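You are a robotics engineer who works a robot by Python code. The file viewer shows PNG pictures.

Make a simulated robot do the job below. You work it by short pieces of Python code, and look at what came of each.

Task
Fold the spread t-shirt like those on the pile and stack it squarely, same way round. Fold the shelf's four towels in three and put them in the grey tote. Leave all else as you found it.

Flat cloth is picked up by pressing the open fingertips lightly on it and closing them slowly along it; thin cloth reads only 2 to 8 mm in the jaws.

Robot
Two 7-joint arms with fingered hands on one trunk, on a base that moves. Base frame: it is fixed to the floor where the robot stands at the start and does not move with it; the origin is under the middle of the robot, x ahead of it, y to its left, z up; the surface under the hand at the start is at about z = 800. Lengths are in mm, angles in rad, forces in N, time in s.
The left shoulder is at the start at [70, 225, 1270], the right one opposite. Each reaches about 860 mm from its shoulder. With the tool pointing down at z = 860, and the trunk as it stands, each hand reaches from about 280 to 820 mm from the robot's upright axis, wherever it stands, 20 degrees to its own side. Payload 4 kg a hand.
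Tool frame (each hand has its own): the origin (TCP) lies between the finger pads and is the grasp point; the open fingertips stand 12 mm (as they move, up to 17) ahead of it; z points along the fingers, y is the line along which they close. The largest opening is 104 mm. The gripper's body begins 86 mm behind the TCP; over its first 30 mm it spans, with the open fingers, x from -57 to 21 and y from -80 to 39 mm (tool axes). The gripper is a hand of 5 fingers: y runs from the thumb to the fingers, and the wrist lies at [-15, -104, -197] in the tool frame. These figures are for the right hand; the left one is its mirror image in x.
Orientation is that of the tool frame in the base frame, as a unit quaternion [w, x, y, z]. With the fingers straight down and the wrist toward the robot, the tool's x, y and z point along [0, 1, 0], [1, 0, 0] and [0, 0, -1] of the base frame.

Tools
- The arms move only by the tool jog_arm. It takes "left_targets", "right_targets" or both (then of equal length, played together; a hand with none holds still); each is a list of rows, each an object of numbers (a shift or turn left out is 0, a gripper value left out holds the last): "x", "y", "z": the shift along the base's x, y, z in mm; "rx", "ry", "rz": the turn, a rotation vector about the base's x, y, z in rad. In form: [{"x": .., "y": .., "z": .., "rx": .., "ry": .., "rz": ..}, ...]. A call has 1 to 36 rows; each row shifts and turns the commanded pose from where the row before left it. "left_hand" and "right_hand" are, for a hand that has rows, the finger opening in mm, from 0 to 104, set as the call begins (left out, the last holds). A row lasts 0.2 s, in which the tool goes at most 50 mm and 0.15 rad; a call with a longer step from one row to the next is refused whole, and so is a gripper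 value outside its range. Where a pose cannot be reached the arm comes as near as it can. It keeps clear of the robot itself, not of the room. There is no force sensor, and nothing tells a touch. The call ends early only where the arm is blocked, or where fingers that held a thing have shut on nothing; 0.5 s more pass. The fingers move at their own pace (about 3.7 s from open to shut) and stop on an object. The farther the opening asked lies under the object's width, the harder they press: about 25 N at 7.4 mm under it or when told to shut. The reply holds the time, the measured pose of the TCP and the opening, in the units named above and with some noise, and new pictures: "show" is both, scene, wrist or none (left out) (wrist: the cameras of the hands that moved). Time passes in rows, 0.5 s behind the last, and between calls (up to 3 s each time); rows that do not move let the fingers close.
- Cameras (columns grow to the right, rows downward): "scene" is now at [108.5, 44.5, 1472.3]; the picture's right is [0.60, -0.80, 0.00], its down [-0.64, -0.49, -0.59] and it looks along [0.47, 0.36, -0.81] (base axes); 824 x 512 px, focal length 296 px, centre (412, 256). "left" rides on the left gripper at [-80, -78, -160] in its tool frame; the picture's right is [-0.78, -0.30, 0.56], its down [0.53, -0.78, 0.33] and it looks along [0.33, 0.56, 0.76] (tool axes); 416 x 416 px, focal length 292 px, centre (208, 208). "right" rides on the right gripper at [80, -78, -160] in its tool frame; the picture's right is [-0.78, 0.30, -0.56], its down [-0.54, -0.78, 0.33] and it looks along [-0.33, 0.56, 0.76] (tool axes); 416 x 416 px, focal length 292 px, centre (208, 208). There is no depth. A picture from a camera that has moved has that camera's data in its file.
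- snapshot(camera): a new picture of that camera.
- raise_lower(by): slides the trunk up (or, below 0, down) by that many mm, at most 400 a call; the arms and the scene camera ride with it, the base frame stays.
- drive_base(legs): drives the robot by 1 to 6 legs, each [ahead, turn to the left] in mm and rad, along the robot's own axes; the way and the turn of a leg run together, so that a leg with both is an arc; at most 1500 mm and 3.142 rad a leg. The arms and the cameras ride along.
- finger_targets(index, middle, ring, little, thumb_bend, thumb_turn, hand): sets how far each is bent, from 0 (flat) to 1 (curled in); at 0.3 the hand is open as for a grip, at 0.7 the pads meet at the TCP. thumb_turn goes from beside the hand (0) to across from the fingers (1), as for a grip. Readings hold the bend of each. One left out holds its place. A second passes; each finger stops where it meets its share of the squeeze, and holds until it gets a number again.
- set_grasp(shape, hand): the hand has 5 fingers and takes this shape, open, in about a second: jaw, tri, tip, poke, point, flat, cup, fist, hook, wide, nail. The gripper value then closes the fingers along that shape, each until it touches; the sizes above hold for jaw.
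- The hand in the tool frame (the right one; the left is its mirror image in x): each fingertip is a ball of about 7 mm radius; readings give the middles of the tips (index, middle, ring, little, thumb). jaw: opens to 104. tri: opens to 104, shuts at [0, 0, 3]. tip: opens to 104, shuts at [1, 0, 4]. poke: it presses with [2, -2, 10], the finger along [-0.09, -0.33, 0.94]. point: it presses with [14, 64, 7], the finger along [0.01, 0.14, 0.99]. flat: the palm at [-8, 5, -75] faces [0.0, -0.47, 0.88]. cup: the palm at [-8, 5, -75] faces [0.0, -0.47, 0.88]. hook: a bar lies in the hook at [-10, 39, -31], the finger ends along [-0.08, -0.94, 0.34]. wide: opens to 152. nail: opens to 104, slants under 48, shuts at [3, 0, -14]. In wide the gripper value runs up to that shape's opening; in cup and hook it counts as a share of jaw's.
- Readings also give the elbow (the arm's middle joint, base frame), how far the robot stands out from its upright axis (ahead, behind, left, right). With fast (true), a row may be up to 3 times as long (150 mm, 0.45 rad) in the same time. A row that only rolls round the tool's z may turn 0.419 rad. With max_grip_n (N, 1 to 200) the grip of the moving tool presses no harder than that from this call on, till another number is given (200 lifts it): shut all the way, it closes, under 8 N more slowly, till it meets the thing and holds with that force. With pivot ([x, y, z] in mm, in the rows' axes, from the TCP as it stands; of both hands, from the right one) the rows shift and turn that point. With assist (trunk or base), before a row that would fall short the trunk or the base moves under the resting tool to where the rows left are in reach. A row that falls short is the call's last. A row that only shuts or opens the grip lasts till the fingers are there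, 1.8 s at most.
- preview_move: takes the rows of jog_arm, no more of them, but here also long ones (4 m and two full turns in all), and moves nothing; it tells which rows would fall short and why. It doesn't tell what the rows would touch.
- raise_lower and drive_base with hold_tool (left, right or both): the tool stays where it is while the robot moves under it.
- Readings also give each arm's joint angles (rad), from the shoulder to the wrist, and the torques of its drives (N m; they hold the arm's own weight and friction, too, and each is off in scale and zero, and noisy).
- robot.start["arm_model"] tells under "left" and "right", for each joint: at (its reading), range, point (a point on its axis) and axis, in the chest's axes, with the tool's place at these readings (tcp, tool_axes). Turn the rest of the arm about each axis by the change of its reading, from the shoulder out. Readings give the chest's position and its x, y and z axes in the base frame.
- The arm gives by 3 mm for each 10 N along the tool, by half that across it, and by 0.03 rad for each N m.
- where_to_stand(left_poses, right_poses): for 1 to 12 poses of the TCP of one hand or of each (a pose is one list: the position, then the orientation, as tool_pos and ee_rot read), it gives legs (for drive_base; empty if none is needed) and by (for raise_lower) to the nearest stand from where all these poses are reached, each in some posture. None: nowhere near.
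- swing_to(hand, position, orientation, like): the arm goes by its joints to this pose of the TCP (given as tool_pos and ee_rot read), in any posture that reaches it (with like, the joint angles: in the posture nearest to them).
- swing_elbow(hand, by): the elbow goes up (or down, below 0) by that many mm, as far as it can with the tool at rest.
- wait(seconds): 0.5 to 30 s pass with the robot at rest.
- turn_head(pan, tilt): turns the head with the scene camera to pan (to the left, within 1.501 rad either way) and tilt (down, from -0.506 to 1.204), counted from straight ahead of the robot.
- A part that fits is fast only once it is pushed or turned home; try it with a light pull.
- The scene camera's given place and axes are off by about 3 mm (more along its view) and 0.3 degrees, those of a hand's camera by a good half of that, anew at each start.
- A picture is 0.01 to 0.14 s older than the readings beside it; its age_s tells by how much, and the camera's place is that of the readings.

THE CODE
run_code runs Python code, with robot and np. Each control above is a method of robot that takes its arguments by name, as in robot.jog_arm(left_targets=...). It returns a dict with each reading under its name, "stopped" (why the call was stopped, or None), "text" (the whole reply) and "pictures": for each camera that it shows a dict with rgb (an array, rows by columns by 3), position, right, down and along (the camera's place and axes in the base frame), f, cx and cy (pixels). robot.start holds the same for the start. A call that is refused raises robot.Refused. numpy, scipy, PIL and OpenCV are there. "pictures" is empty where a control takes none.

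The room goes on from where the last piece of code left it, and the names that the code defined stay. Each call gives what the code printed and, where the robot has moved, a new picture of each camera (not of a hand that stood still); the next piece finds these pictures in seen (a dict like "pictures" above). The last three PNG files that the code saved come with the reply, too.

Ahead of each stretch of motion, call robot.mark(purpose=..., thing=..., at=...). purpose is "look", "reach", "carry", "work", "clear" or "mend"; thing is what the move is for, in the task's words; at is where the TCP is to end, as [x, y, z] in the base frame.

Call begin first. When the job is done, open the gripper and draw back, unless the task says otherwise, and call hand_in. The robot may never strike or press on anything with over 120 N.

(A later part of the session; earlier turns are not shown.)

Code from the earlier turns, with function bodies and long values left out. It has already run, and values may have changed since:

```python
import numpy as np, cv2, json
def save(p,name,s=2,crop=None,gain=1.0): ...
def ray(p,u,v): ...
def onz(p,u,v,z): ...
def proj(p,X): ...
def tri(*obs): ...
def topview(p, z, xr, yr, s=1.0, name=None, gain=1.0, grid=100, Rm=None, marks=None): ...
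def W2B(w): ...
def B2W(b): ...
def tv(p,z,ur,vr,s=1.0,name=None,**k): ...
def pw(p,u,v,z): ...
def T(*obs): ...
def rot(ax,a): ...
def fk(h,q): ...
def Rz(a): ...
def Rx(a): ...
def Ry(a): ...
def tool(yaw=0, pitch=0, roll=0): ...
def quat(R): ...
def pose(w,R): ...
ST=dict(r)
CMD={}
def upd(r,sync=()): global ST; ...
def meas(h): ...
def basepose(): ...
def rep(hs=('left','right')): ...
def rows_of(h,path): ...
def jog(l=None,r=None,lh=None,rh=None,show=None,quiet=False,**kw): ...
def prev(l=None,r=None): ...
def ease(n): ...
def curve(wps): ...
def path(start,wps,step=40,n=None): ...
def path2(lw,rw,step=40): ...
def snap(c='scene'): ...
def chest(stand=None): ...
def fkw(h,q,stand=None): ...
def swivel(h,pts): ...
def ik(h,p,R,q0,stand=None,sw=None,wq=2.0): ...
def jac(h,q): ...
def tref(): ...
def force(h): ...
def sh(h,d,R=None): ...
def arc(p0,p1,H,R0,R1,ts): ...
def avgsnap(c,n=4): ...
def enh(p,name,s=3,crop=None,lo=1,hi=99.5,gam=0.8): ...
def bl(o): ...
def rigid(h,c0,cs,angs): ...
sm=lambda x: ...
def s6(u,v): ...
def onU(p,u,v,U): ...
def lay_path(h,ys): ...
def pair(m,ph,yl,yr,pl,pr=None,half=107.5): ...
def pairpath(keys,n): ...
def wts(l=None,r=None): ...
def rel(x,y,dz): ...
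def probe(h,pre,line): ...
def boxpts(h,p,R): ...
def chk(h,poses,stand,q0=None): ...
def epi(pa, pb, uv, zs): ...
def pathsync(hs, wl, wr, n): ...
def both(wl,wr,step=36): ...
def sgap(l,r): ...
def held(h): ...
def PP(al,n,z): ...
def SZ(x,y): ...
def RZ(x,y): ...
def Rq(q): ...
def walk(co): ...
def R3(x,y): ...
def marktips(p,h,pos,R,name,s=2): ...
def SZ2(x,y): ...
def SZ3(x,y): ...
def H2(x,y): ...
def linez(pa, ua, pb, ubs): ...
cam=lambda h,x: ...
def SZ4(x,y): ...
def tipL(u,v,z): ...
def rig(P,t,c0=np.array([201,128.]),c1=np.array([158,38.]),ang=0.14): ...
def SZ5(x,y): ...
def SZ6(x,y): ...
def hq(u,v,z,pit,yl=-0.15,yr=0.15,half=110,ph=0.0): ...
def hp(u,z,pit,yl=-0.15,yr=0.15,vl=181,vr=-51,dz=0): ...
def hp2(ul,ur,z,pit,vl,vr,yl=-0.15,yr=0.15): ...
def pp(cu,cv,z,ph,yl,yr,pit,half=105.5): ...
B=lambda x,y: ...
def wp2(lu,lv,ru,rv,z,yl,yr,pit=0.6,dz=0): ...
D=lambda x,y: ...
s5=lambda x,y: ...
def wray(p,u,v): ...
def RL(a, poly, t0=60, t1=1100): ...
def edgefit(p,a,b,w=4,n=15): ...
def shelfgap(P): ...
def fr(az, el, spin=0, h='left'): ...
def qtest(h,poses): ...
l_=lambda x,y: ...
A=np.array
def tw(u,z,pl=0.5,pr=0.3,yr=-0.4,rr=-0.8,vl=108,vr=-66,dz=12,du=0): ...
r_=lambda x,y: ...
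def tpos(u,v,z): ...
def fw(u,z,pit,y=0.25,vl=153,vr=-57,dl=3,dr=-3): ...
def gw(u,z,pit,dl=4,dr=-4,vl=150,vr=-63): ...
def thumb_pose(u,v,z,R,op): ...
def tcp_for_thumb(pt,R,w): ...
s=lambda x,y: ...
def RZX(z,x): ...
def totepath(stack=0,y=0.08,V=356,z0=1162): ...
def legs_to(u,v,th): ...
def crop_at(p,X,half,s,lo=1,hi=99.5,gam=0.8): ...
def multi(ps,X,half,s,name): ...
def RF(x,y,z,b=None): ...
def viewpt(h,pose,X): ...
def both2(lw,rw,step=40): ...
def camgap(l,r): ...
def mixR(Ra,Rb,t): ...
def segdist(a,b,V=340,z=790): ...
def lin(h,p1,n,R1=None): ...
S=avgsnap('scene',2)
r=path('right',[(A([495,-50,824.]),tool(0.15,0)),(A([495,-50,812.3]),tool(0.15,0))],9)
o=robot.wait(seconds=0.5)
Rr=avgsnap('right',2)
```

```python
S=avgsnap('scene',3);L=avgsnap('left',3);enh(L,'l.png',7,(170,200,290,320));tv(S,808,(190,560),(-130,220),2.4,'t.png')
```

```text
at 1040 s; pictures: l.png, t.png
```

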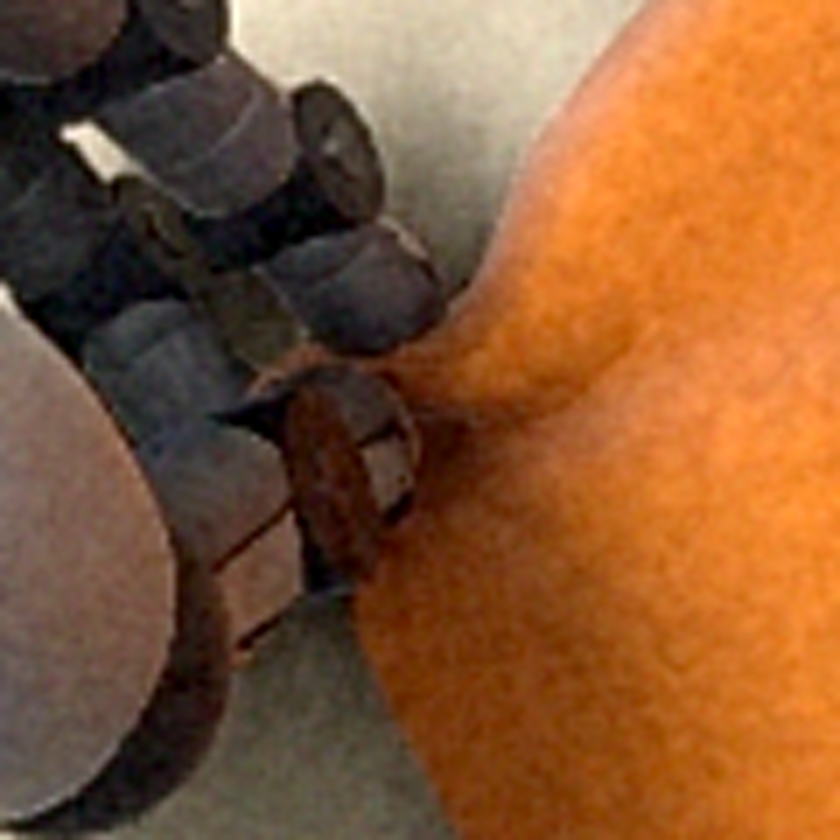

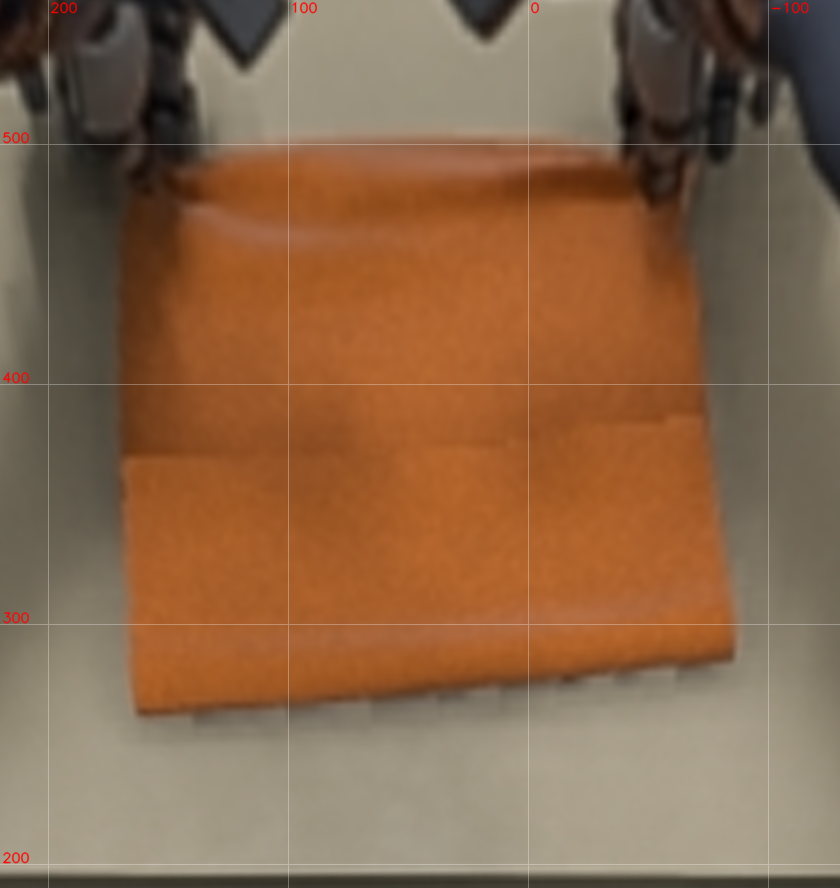

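```python
robot.mark(purpose='work',thing='orange towel',at=list(W2B([300,152,836])))
l,r=both([(A([488,159,828.]),tool(-0.2,0.02)),(A([479,158,850.]),tool(-0.18,0.08))],[(A([493,-50,828.]),tool(0.18,0.02)),(A([486,-51,847.]),tool(0.24,0.08))],16)
jog(l,r)
print(ST['left_fingertips'],ST['right_fingertips'])
S=snap('scene');L=avgsnap('left',2);Rr=snap('right');save(S,'s.png',6,(320,240,490,380));enh(L,'l.png',3,(110,140,400,400));enh(Rr,'r.png',3,(20,140,310,400),gam=0.8)
```

```text
t 1041.3 stop None base [-2.0697e+02  2.2360e+01  1.0000e-02] chest z 1238.5
  left [478.4 158.1 850.3] err [-0.6  0.1  0.3] [-0.003  0.006  0.002] w 2.2 elb [ 140.  389. 1132.] q [ 1.21  0.49 -1.6   1.24  0.74 -0.74  0.93] tq [17.6  1.6  6.2  0.8 -0.4  0.4 -0. ]
  right [486.1 -50.3 844.9] err [ 0.1  0.7 -2.1] [ 0.    -0.    -0.003] w 0.0 elb [  98. -234. 1006.] q [ 0.74  0.14 -0.62  1.15  0.3  -1.02  0.31] tq [13.2 -0.9  4.2  4.2 -0.4  0.9 -0.1]
[[-5.2, 11.7, 4.7], [10.9, 6.7, 3.3], [28.0, 3.4, 1.3], [42.3, 5.1, -13.0], [2.3, -0.9, -0.1]] [[6.9, 5.1, 5.0], [-11.2, 4.1, 4.8], [-27.3, -0.3, 1.2], [-43.0, 1.7, -11.8], [-0.4, -7.2, 4.3]]
at 1041 s; pictures: scene, right, left, s.png, l.png, r.png
```

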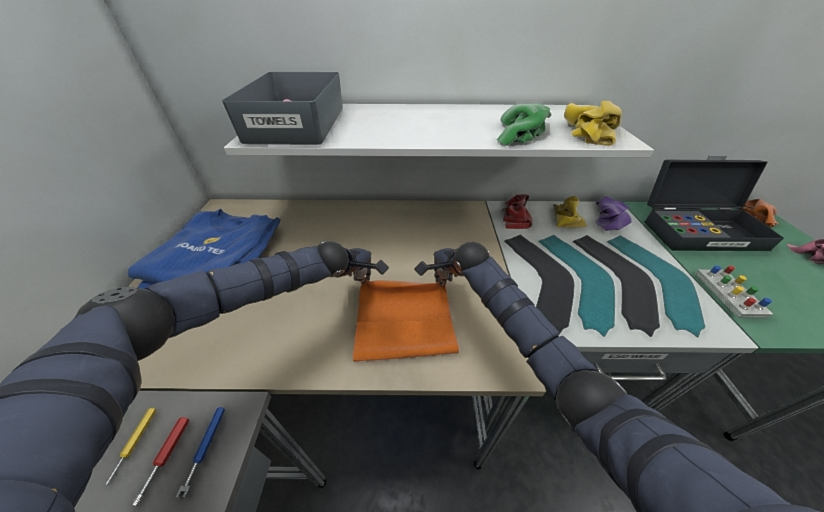

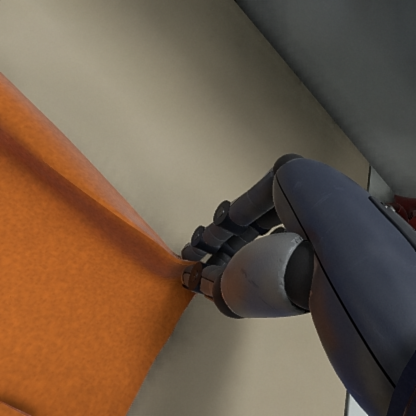

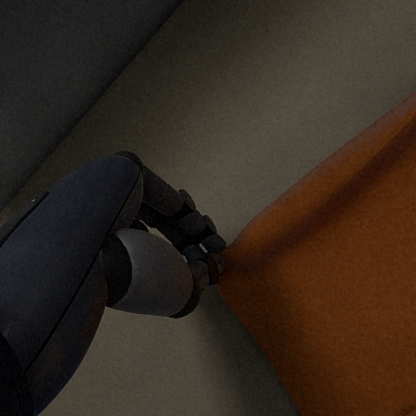

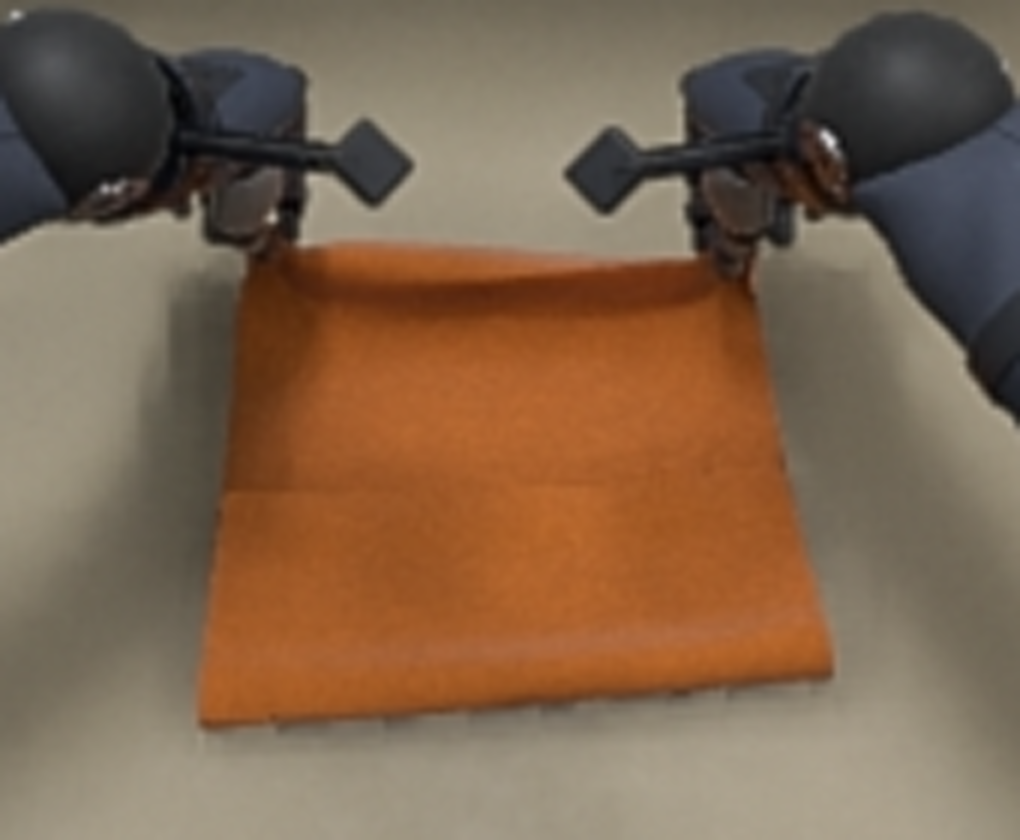

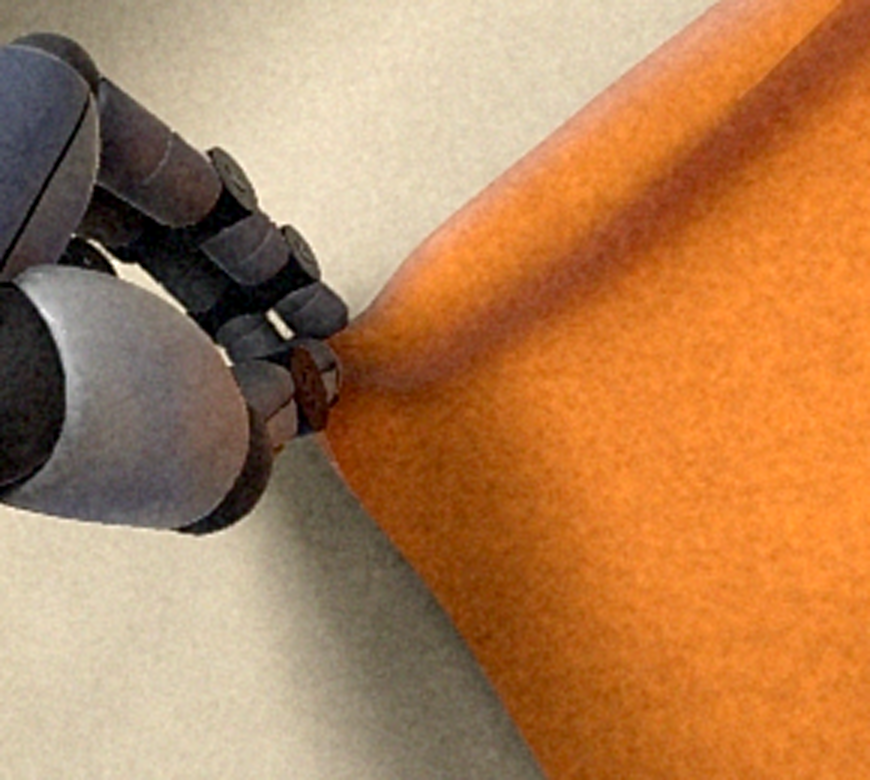

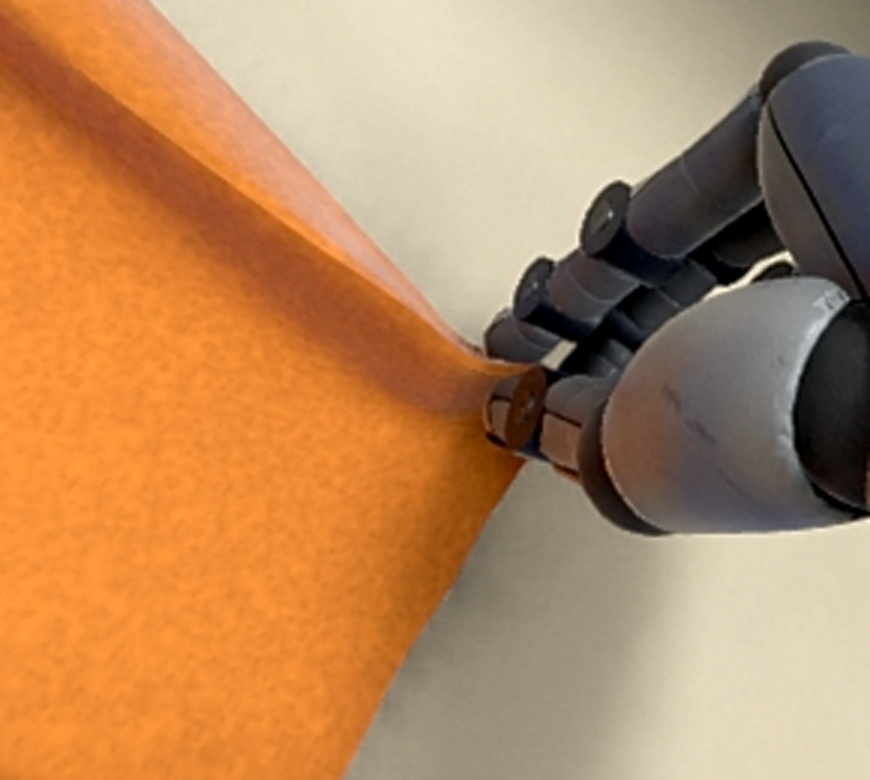

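```python
lw=[(A([444,155,886.]),tool(-0.16,0.22)),(A([386,152,895.]),tool(-0.15,0.42)),(A([338,150,870.]),tool(-0.15,0.6)),(A([302,149,838.]),tool(-0.15,0.72))]
rw=[(A([456,-53,878.]),tool(0.3,0.22)),(A([406,-55,886.]),tool(0.32,0.45)),(A([366,-58,864.]),tool(0.32,0.66)),(A([336,-60,838.]),tool(0.32,0.78))]
l,r=both(lw,rw,22)
print(len(l),camgap(l,r))
o=prev(l,r)
if 'every row' in o['text']:
    jog(l,r)
    print(ST['left_fingertips'],ST['right_fingertips'])
    S=avgsnap('scene',2);L=avgsnap('left',2);Rr=snap('right');tv(S,815,(190,500),(-130,220),2.4,'t.png');enh(L,'l.png',2);enh(Rr,'r.png',2,gam=0.8)
```

```text
11 93
every row is in reach
left fingertips at the last pose, as now bent (base frame): [[233.0, 255.0, 842.0], [225.0, 268.0, 840.0], [216.0, 283.0, 839.0], [206.0, 296.0, 850.0], [219.0, 257.0, 837.0]]
right fingertips at the last pose, as now bent (base frame): [[334.0, 86.0, 837.0], [344.0, 71.0, 836.0], [352.0, 55.0, 835.0], [355.0, 38.0, 845.0], [331.0, 74.0, 828.0]]
t 1044.2 stop None base [-2.0697e+02  2.2360e+01  1.0000e-02] chest z 1238.6
  left [301.5 149.5 837.2] err [-0.5  0.5 -0.8] [-0.003  0.002  0.001] w 1.8 elb [   9.  467. 1039.] q [ 0.65  0.78 -1.59  1.91 -0.83 -1.11  1.87] tq [ 9.5  4.6  5.   4.3 -0.9 -0.6 -0.1]
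  right [336.1 -60.  835.8] err [ 0.1  0.  -2.2] [0.001 0.    0.003] w 0.0 elb [-146. -265.  914.] q [-0.09  0.22 -0.38  1.77 -0.34 -0.2   0.51] tq [ 5.3  0.7  2.6  5.3 -0.2  0.9 -0.2]
[[-2.5, 12.1, 5.4], [10.9, 6.7, 3.3], [27.6, 1.8, 1.6], [42.4, 5.5, -11.3], [2.2, 0.1, -0.1]] [[6.9, 5.1, 5.0], [-13.0, 4.1, 4.1], [-27.3, -0.3, 1.2], [-43.0, 1.7, -11.8], [-0.3, -7.2, 3.7]]
at 1044 s; pictures: scene, right, left, t.png, l.png, r.png
```

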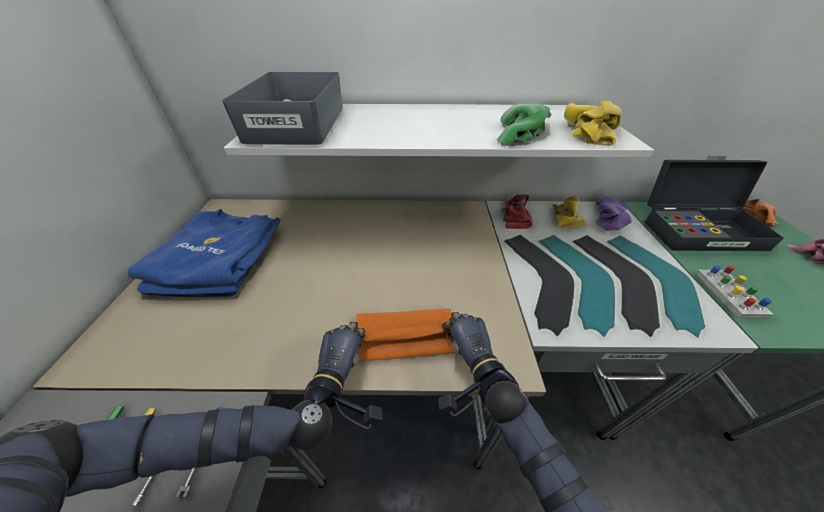

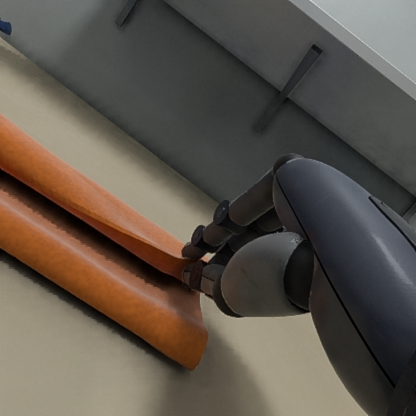

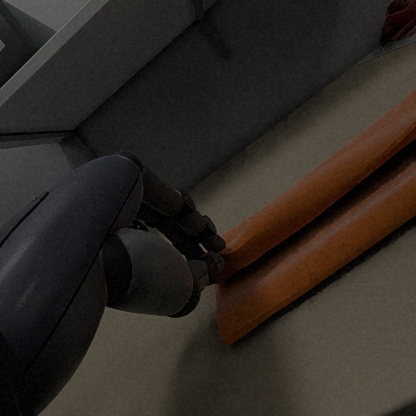

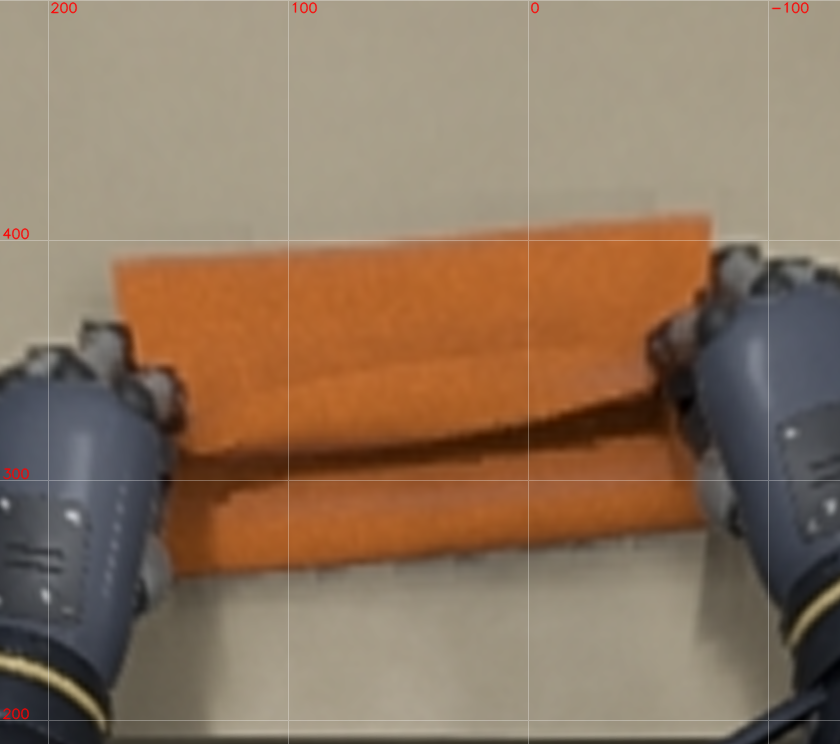

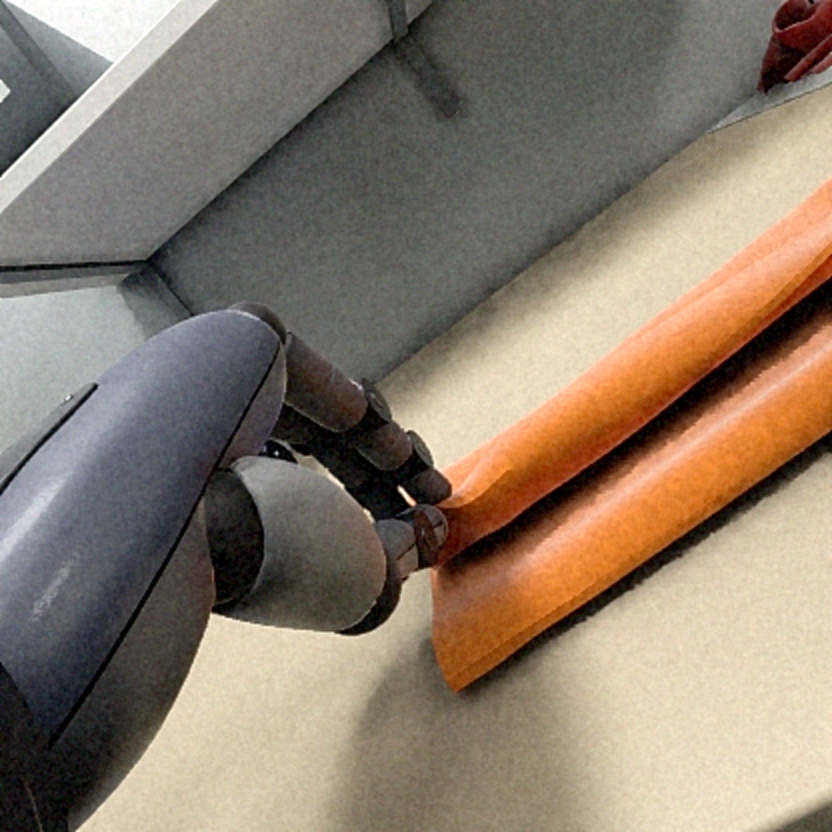

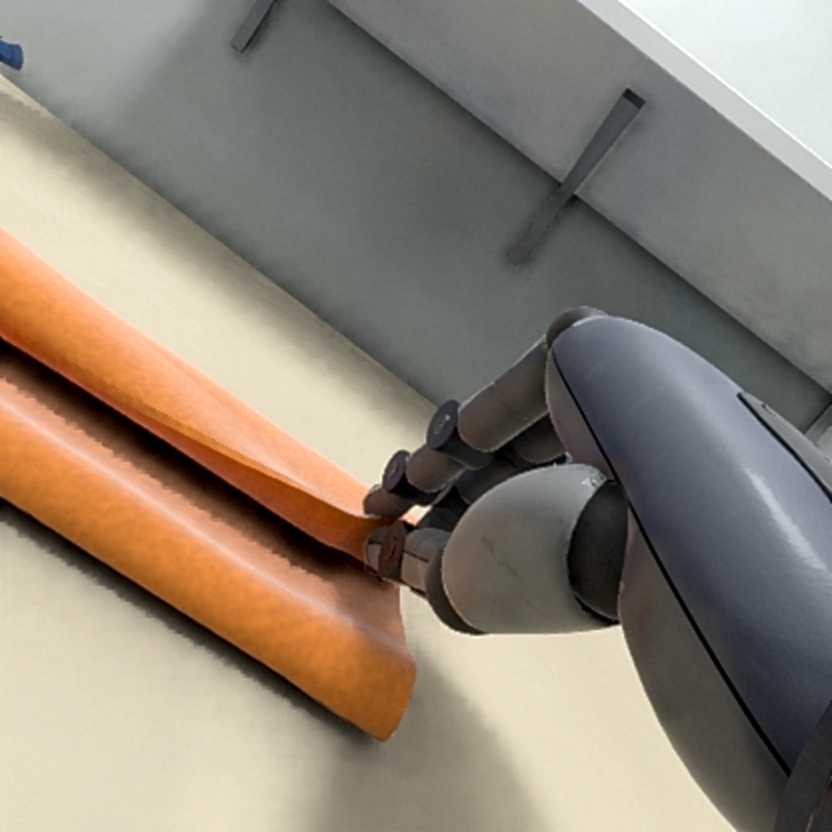

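```python
jog(lin('left',[298,150,838],1),lin('right',[331,-61,838],1),quiet=True)
robot.mark(purpose='clear',thing='orange towel',at=list(W2B([250,170,900])))
jog([CMD['left']],[CMD['right']],lh=30,rh=30,quiet=True)
lw=[(A([278,150,848.]),tool(-0.15,0.72)),(A([255,155,868.]),tool(-0.25,0.62)),(A([262,165,905.]),tool(-0.6,0.4))]
rw=[(A([308,-63,848.]),tool(0.32,0.78)),(A([280,-75,870.]),tool(0.32,0.74)),(A([262,-130,925.]),tool(0.3,0.6))]
l,r=both(lw,rw,24)
o=prev(l,r)
if 'every row' in o['text']:
    jog(l,r)
    S=avgsnap('scene',3);L=avgsnap('left',2);Rr=snap('right');tv(S,817,(190,500),(-130,220),2.4,'t.png');enh(L,'l.png',2);enh(Rr,'r.png',2,gam=0.8)
```

```text
every row is in reach
left fingertips at the last pose, as now bent (base frame): [[197.0, 244.0, 909.0], [201.0, 261.0, 909.0], [203.0, 278.0, 913.0], [203.0, 293.0, 925.0], [158.0, 258.0, 893.0]]
right fingertips at the last pose, as now bent (base frame): [[304.0, 0.0, 932.0], [314.0, -13.0, 932.0], [324.0, -26.0, 936.0], [329.0, -41.0, 948.0], [278.0, -29.0, 907.0]]
t 1048.3 stop None base [-2.0706e+02  2.2400e+01  1.0000e-02] chest z 1238.9
  left [262.  165.7 904.7] err [-0.   0.7 -0.3] [0.001 0.002 0.002] w 28.6 elb [   2.  536. 1159.] q [ 1.08  1.11 -1.73  2.19 -0.09 -0.56  1.36] tq [ 9.   3.7  5.9  3.2 -0.7  0.1  0. ]
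  right [ 262.1 -130.2  922.9] err [ 0.1 -0.2 -2.1] [ 0.006 -0.001 -0.   ] w 30.2 elb [-170. -379.  962.] q [-0.2   0.58 -0.34  2.29 -0.06 -0.68  0.55] tq [ 4.4  3.   3.8  4.5 -0.4  1.1 -0.1]
at 1048 s; pictures: scene, right, left, t.png, l.png, r.png
```

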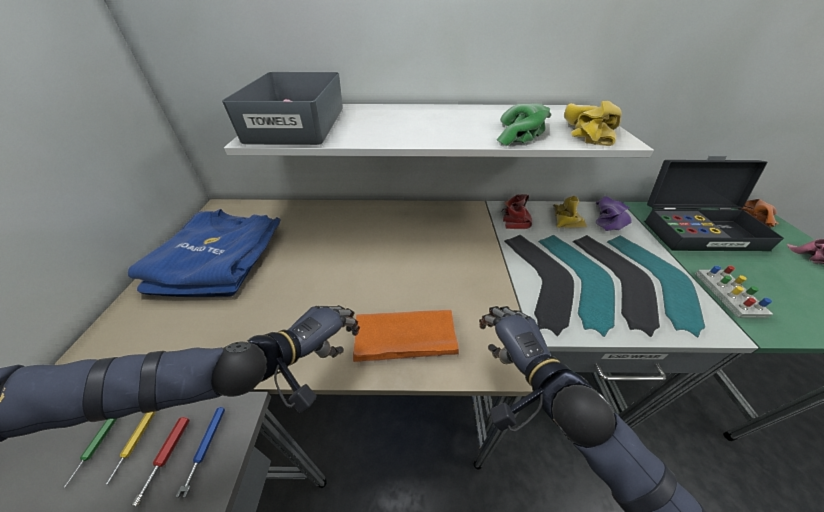

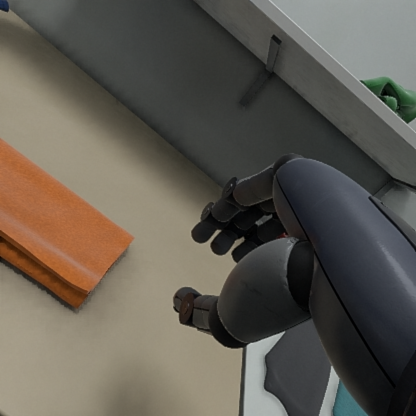

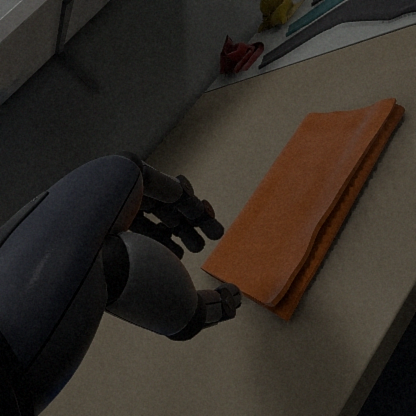

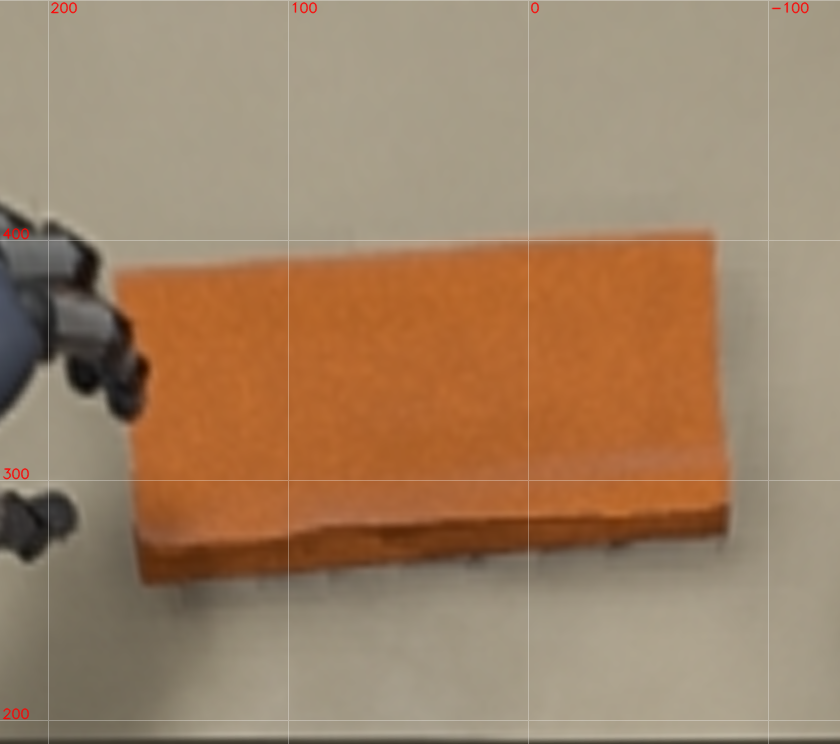

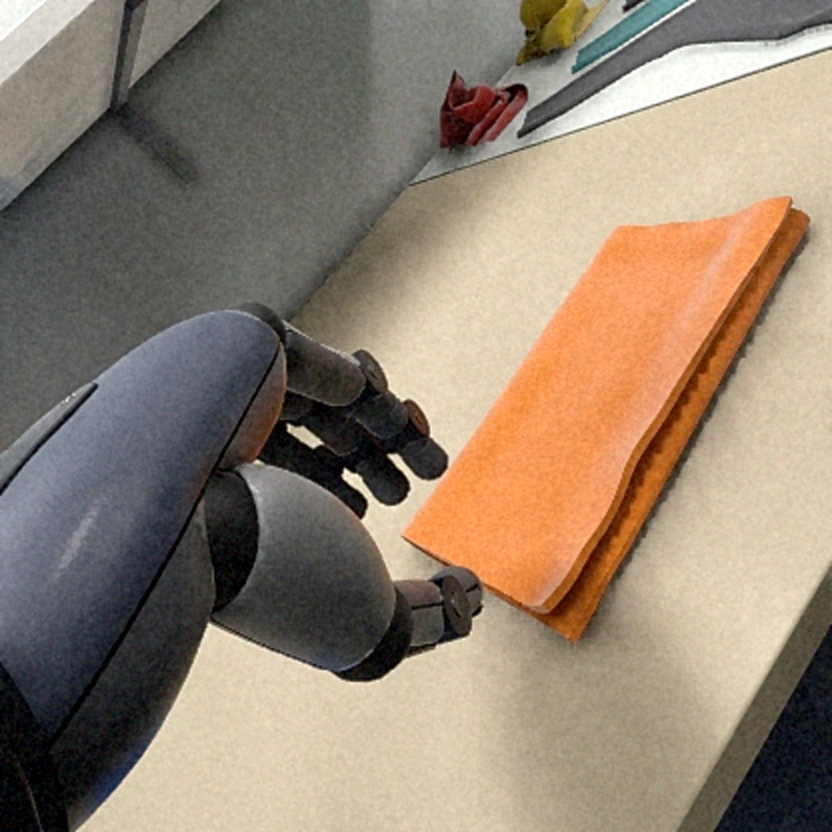

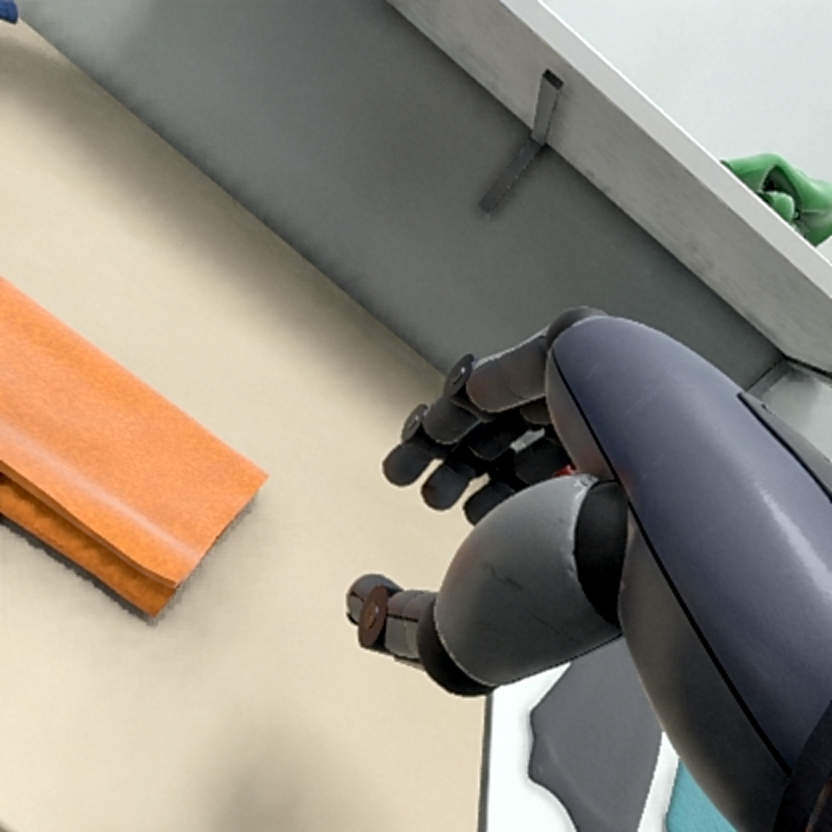

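```python
import inspect
p=snap('scene'); save(p,'s0.png',2)
rep()
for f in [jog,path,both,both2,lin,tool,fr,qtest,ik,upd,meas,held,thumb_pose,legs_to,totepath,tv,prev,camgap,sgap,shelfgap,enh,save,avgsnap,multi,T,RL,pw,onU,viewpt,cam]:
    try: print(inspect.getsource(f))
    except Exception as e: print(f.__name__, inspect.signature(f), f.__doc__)
```

```text
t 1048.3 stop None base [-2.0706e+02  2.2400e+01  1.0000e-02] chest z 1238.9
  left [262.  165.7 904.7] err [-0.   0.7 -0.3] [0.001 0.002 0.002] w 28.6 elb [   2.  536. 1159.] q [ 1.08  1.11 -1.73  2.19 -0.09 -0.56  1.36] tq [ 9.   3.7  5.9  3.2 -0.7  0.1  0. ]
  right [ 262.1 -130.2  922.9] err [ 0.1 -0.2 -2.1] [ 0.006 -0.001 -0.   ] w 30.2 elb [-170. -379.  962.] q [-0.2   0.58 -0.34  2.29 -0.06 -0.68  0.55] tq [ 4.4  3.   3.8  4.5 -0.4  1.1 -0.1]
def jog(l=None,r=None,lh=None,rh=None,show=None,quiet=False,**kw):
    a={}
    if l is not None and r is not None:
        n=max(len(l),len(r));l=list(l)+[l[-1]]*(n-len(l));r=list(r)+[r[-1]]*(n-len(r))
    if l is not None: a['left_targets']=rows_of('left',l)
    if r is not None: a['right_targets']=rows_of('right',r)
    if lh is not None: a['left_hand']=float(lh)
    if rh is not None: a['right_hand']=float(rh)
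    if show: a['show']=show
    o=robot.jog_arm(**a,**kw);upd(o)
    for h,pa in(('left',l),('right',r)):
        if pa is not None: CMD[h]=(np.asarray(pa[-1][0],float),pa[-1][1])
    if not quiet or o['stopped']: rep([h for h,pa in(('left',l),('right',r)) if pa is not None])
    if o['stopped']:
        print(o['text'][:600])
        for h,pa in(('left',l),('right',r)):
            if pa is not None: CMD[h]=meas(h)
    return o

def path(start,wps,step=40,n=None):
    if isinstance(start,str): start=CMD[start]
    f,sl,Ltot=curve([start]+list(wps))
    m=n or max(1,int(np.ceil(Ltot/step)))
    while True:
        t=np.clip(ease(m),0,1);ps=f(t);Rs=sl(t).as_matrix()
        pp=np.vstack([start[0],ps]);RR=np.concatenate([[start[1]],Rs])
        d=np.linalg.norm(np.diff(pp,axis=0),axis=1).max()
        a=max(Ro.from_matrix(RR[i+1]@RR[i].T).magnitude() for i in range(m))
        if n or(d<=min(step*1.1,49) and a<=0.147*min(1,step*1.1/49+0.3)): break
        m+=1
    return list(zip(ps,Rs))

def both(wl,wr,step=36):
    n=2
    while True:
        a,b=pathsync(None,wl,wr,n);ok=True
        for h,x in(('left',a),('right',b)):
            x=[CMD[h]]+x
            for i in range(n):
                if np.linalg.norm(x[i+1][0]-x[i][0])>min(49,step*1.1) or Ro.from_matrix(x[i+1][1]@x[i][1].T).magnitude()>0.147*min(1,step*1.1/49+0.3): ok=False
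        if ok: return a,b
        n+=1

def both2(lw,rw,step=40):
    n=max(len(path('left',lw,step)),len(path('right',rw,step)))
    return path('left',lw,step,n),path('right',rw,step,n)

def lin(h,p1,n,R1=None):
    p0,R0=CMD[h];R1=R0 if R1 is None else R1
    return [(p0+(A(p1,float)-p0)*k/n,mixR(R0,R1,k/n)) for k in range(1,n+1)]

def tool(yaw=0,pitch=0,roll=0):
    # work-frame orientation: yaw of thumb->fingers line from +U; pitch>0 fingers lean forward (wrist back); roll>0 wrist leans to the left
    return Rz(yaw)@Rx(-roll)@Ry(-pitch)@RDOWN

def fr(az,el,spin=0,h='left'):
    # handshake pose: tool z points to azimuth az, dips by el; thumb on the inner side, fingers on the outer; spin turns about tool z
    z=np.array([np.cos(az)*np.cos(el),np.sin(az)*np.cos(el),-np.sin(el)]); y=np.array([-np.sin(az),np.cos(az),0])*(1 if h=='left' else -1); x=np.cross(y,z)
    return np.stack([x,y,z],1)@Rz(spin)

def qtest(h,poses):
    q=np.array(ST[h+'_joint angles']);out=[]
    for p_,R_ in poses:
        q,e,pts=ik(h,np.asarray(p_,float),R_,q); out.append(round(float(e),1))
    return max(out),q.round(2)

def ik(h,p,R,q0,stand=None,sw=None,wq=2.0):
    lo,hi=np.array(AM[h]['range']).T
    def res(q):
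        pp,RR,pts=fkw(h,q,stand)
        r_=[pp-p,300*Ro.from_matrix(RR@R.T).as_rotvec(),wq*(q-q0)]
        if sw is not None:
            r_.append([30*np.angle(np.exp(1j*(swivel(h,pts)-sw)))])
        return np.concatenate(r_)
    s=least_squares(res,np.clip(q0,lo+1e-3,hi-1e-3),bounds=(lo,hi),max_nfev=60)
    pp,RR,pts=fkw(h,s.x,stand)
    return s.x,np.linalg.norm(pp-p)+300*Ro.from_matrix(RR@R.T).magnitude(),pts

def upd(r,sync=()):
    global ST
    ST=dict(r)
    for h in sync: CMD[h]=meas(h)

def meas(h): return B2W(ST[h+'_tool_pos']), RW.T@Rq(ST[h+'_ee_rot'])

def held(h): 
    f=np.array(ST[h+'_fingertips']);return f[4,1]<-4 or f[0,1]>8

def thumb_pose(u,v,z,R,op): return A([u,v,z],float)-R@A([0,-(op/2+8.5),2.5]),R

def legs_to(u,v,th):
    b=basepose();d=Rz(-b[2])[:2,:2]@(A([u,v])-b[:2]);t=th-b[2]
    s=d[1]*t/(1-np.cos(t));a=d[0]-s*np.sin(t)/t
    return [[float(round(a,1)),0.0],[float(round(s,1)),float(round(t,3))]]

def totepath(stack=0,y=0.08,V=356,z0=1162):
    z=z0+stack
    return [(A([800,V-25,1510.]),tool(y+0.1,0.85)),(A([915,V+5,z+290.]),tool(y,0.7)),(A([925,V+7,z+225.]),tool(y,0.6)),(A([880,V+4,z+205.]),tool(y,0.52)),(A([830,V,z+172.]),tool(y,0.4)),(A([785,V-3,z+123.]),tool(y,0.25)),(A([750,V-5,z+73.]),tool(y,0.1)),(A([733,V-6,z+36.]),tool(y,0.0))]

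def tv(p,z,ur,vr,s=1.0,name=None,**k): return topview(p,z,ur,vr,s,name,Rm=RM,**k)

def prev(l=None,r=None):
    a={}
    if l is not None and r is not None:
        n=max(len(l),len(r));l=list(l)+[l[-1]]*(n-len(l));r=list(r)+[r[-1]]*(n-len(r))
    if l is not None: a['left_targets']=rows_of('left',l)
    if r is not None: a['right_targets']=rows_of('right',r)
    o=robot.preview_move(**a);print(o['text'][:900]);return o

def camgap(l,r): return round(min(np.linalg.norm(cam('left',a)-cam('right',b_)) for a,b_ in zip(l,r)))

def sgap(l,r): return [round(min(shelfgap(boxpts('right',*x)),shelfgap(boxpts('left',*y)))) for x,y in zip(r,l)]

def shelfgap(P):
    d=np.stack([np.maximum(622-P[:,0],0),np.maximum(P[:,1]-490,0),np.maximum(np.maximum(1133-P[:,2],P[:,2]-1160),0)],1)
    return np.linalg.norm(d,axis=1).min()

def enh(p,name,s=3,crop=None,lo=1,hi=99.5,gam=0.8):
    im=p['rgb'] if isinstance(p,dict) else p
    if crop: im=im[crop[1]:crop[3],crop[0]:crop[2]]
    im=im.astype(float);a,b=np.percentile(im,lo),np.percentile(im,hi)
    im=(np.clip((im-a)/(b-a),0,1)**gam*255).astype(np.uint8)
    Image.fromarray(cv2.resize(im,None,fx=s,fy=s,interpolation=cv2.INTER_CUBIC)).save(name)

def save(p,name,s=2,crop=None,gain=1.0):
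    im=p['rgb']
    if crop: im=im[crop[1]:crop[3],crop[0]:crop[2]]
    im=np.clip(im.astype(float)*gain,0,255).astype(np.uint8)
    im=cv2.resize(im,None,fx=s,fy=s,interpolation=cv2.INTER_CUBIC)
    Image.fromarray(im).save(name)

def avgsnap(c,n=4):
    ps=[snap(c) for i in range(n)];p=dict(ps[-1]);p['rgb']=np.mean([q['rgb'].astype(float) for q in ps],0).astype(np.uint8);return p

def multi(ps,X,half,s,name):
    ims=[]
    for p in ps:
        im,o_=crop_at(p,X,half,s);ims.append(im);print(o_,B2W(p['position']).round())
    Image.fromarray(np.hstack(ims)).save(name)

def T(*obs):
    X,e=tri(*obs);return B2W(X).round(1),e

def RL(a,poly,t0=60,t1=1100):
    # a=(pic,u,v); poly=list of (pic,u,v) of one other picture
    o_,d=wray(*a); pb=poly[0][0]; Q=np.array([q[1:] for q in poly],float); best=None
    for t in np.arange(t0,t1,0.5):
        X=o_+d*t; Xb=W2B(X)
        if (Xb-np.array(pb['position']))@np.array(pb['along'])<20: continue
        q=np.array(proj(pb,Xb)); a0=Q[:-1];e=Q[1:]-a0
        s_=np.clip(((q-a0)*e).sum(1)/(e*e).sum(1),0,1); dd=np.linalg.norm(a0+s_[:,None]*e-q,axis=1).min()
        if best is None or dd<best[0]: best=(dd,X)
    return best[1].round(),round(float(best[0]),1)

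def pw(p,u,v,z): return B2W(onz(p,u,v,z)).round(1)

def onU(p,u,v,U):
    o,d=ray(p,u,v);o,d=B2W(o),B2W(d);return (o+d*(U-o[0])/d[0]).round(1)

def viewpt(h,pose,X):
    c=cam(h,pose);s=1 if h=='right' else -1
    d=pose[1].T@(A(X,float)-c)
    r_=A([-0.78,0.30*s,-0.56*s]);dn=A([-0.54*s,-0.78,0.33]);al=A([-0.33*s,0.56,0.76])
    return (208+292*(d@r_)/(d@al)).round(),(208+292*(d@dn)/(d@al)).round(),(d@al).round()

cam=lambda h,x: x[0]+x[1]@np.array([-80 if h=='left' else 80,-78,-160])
at 1048 s; pictures: s0.png
```

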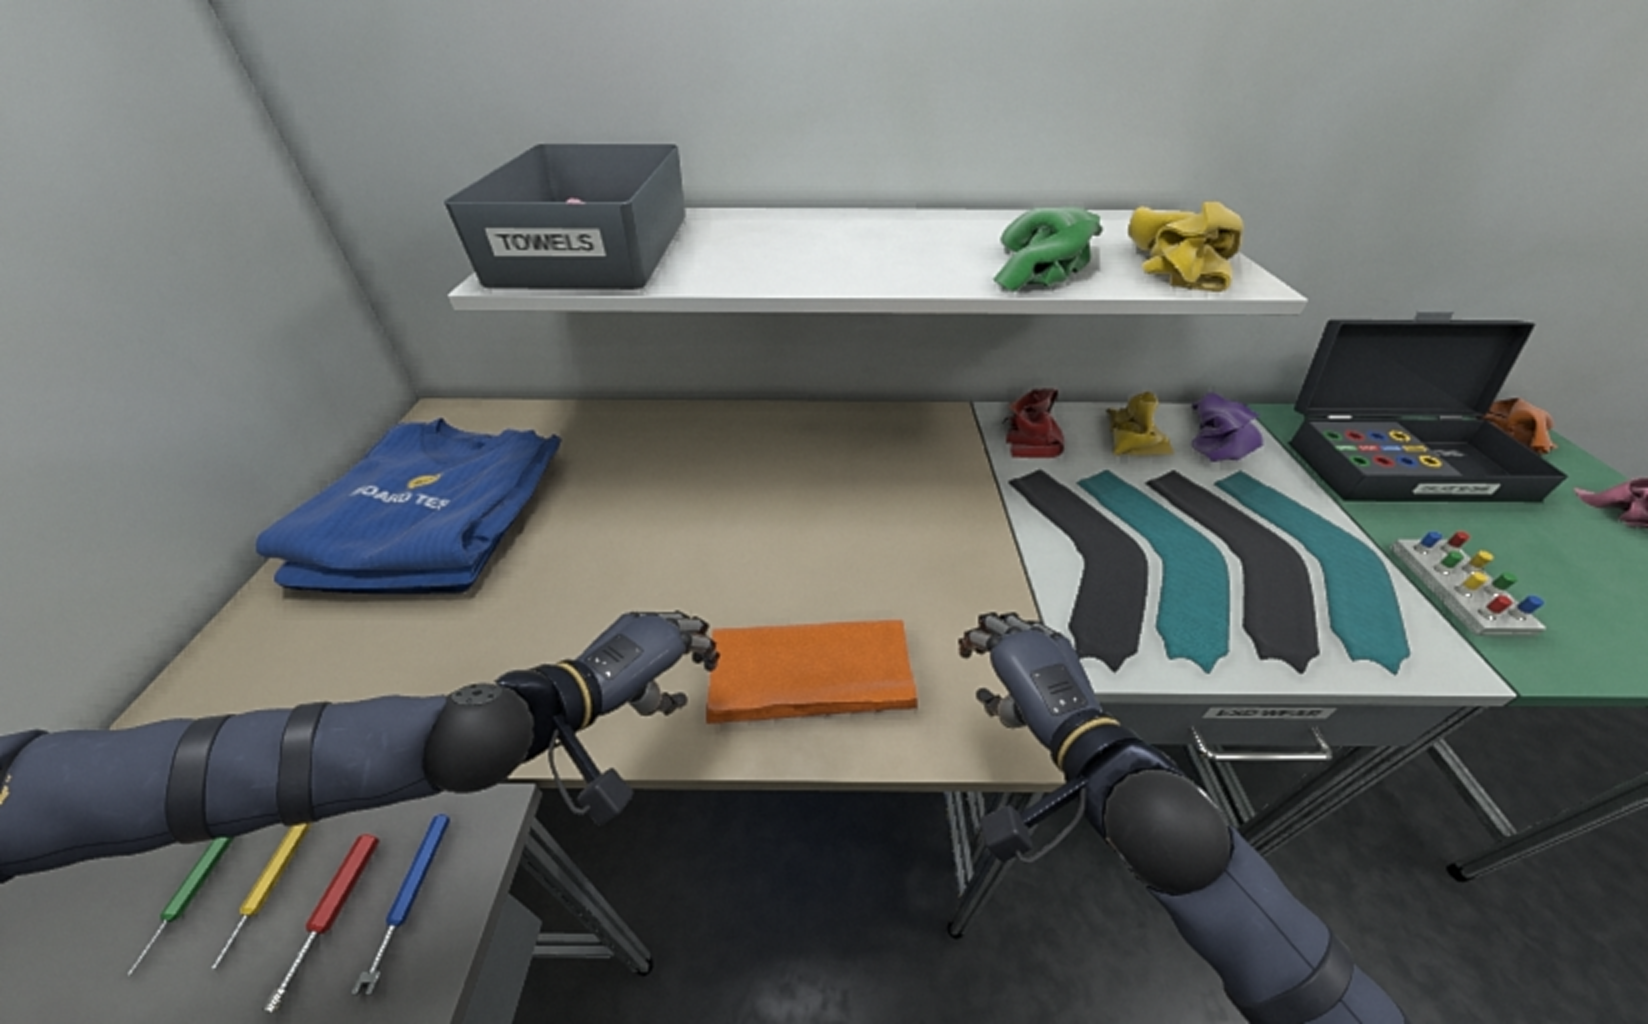

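```python
az=-1.49;d=A([np.cos(az),np.sin(az),0]);E0=A([323,167,0.]);P0=E0+106*d
Rp=tool(az,0)
l=path('left',[(A([300,110,890.]),tool(-1.15,0.15)),(A([P0[0],P0[1],858.]),Rp)],30)
print(len(l),qtest('left',l+[(A([P0[0],P0[1],820.]),Rp)]+[(A([P0[0]+(264.5-P0[0])*t,P0[1]+(119.4-P0[1])*t,820.]),tool(az+1.39*t,0)) for t in np.linspace(0,1,8)]))
print(camgap(l,[CMD['right']]*len(l)))
robot.mark(purpose='reach',thing='folded orange towel',at=list(W2B([P0[0],P0[1],821])))
o=jog(l=l,lh=85)
print(np.array(ST['left_fingertips']).round(1))
```

```text
11 (0.0, array([ 1.57,  0.43, -2.36,  1.97,  0.42, -1.02,  2.05]))
276
t 1051.0 stop None base [-2.0697e+02  2.2360e+01  1.0000e-02] chest z 1238.8
  left [331.   61.8 857.6] err [-0.6  0.4 -0.4] [-0.001  0.004  0.001] w 87.4 elb [ 182.  312. 1282.] q [ 1.76  0.22 -2.56  1.39  0.09  0.42  1.47] tq [17.3  0.8  4.7 -1.9  0.4 -0.  -0. ]
[[ -6.9  50.2   4.9]
 [ 10.9  48.6   4.1]
 [ 27.7  50.9  -0.3]
 [ 41.8  46.9 -13.8]
 [ -0.4 -50.4   2.6]]
at 1051 s; pictures: scene, left
```

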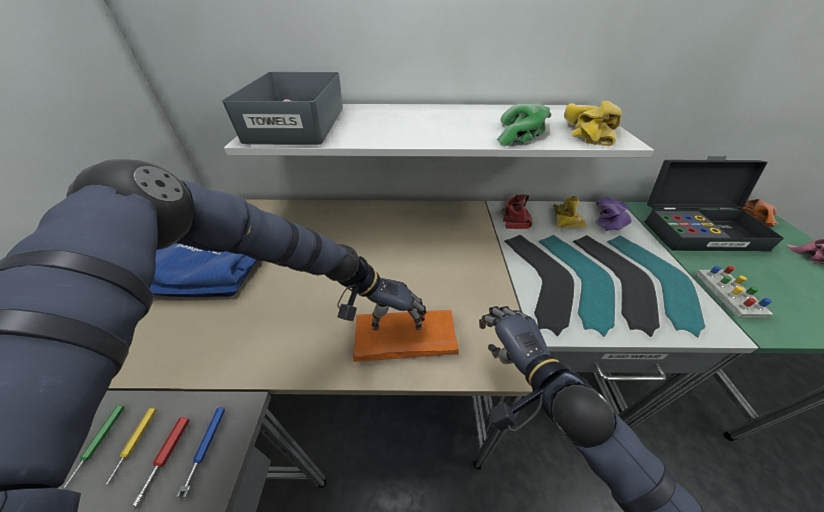

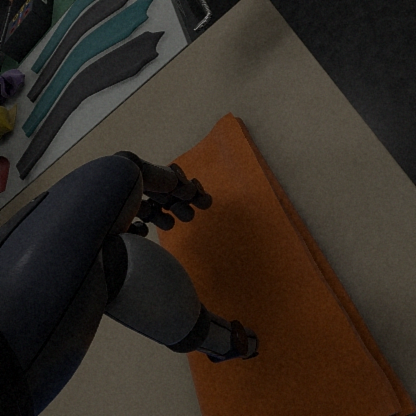

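```python
zp=819.5
def sw(t): return (A([P0[0]+(264.5-P0[0])*t,P0[1]+(119.4-P0[1])*t,zp]),tool(az+1.39*t,0.02))
l=[(A([P0[0],P0[1],838.]),tool(az,0.01)),(A([P0[0],P0[1],825.]),tool(az,0.02)),sw(0),sw(0)]+[sw(t) for t in (0.03,0.08,0.15,0.22,0.28,0.32)]
robot.mark(purpose='work',thing='folded orange towel (turn one end to the table edge)',at=list(W2B(sw(1)[0])))
o=jog(l=l)
p=snap('scene');save(p,'a.png',5,(320,260,500,400));p=snap('right');save(p,'b.png',2);enh(snap('left'),'c.png',2)
```

```text
t 1053.5 stop None base [-2.0697e+02  2.2360e+01  1.0000e-02] chest z 1238.7
  left [311.3  79.9 821.1] err [1.2 0.  1.6] [-0.004 -0.003 -0.003] w 78.9 elb [ 174.  352. 1258.] q [ 1.68  0.35 -2.51  1.62  0.11 -0.07  1.66] tq [14.2 -0.1  2.8 -0.2  0.  -0.1  0. ]
at 1053 s; pictures: scene, left, a.png, b.png, c.png
```

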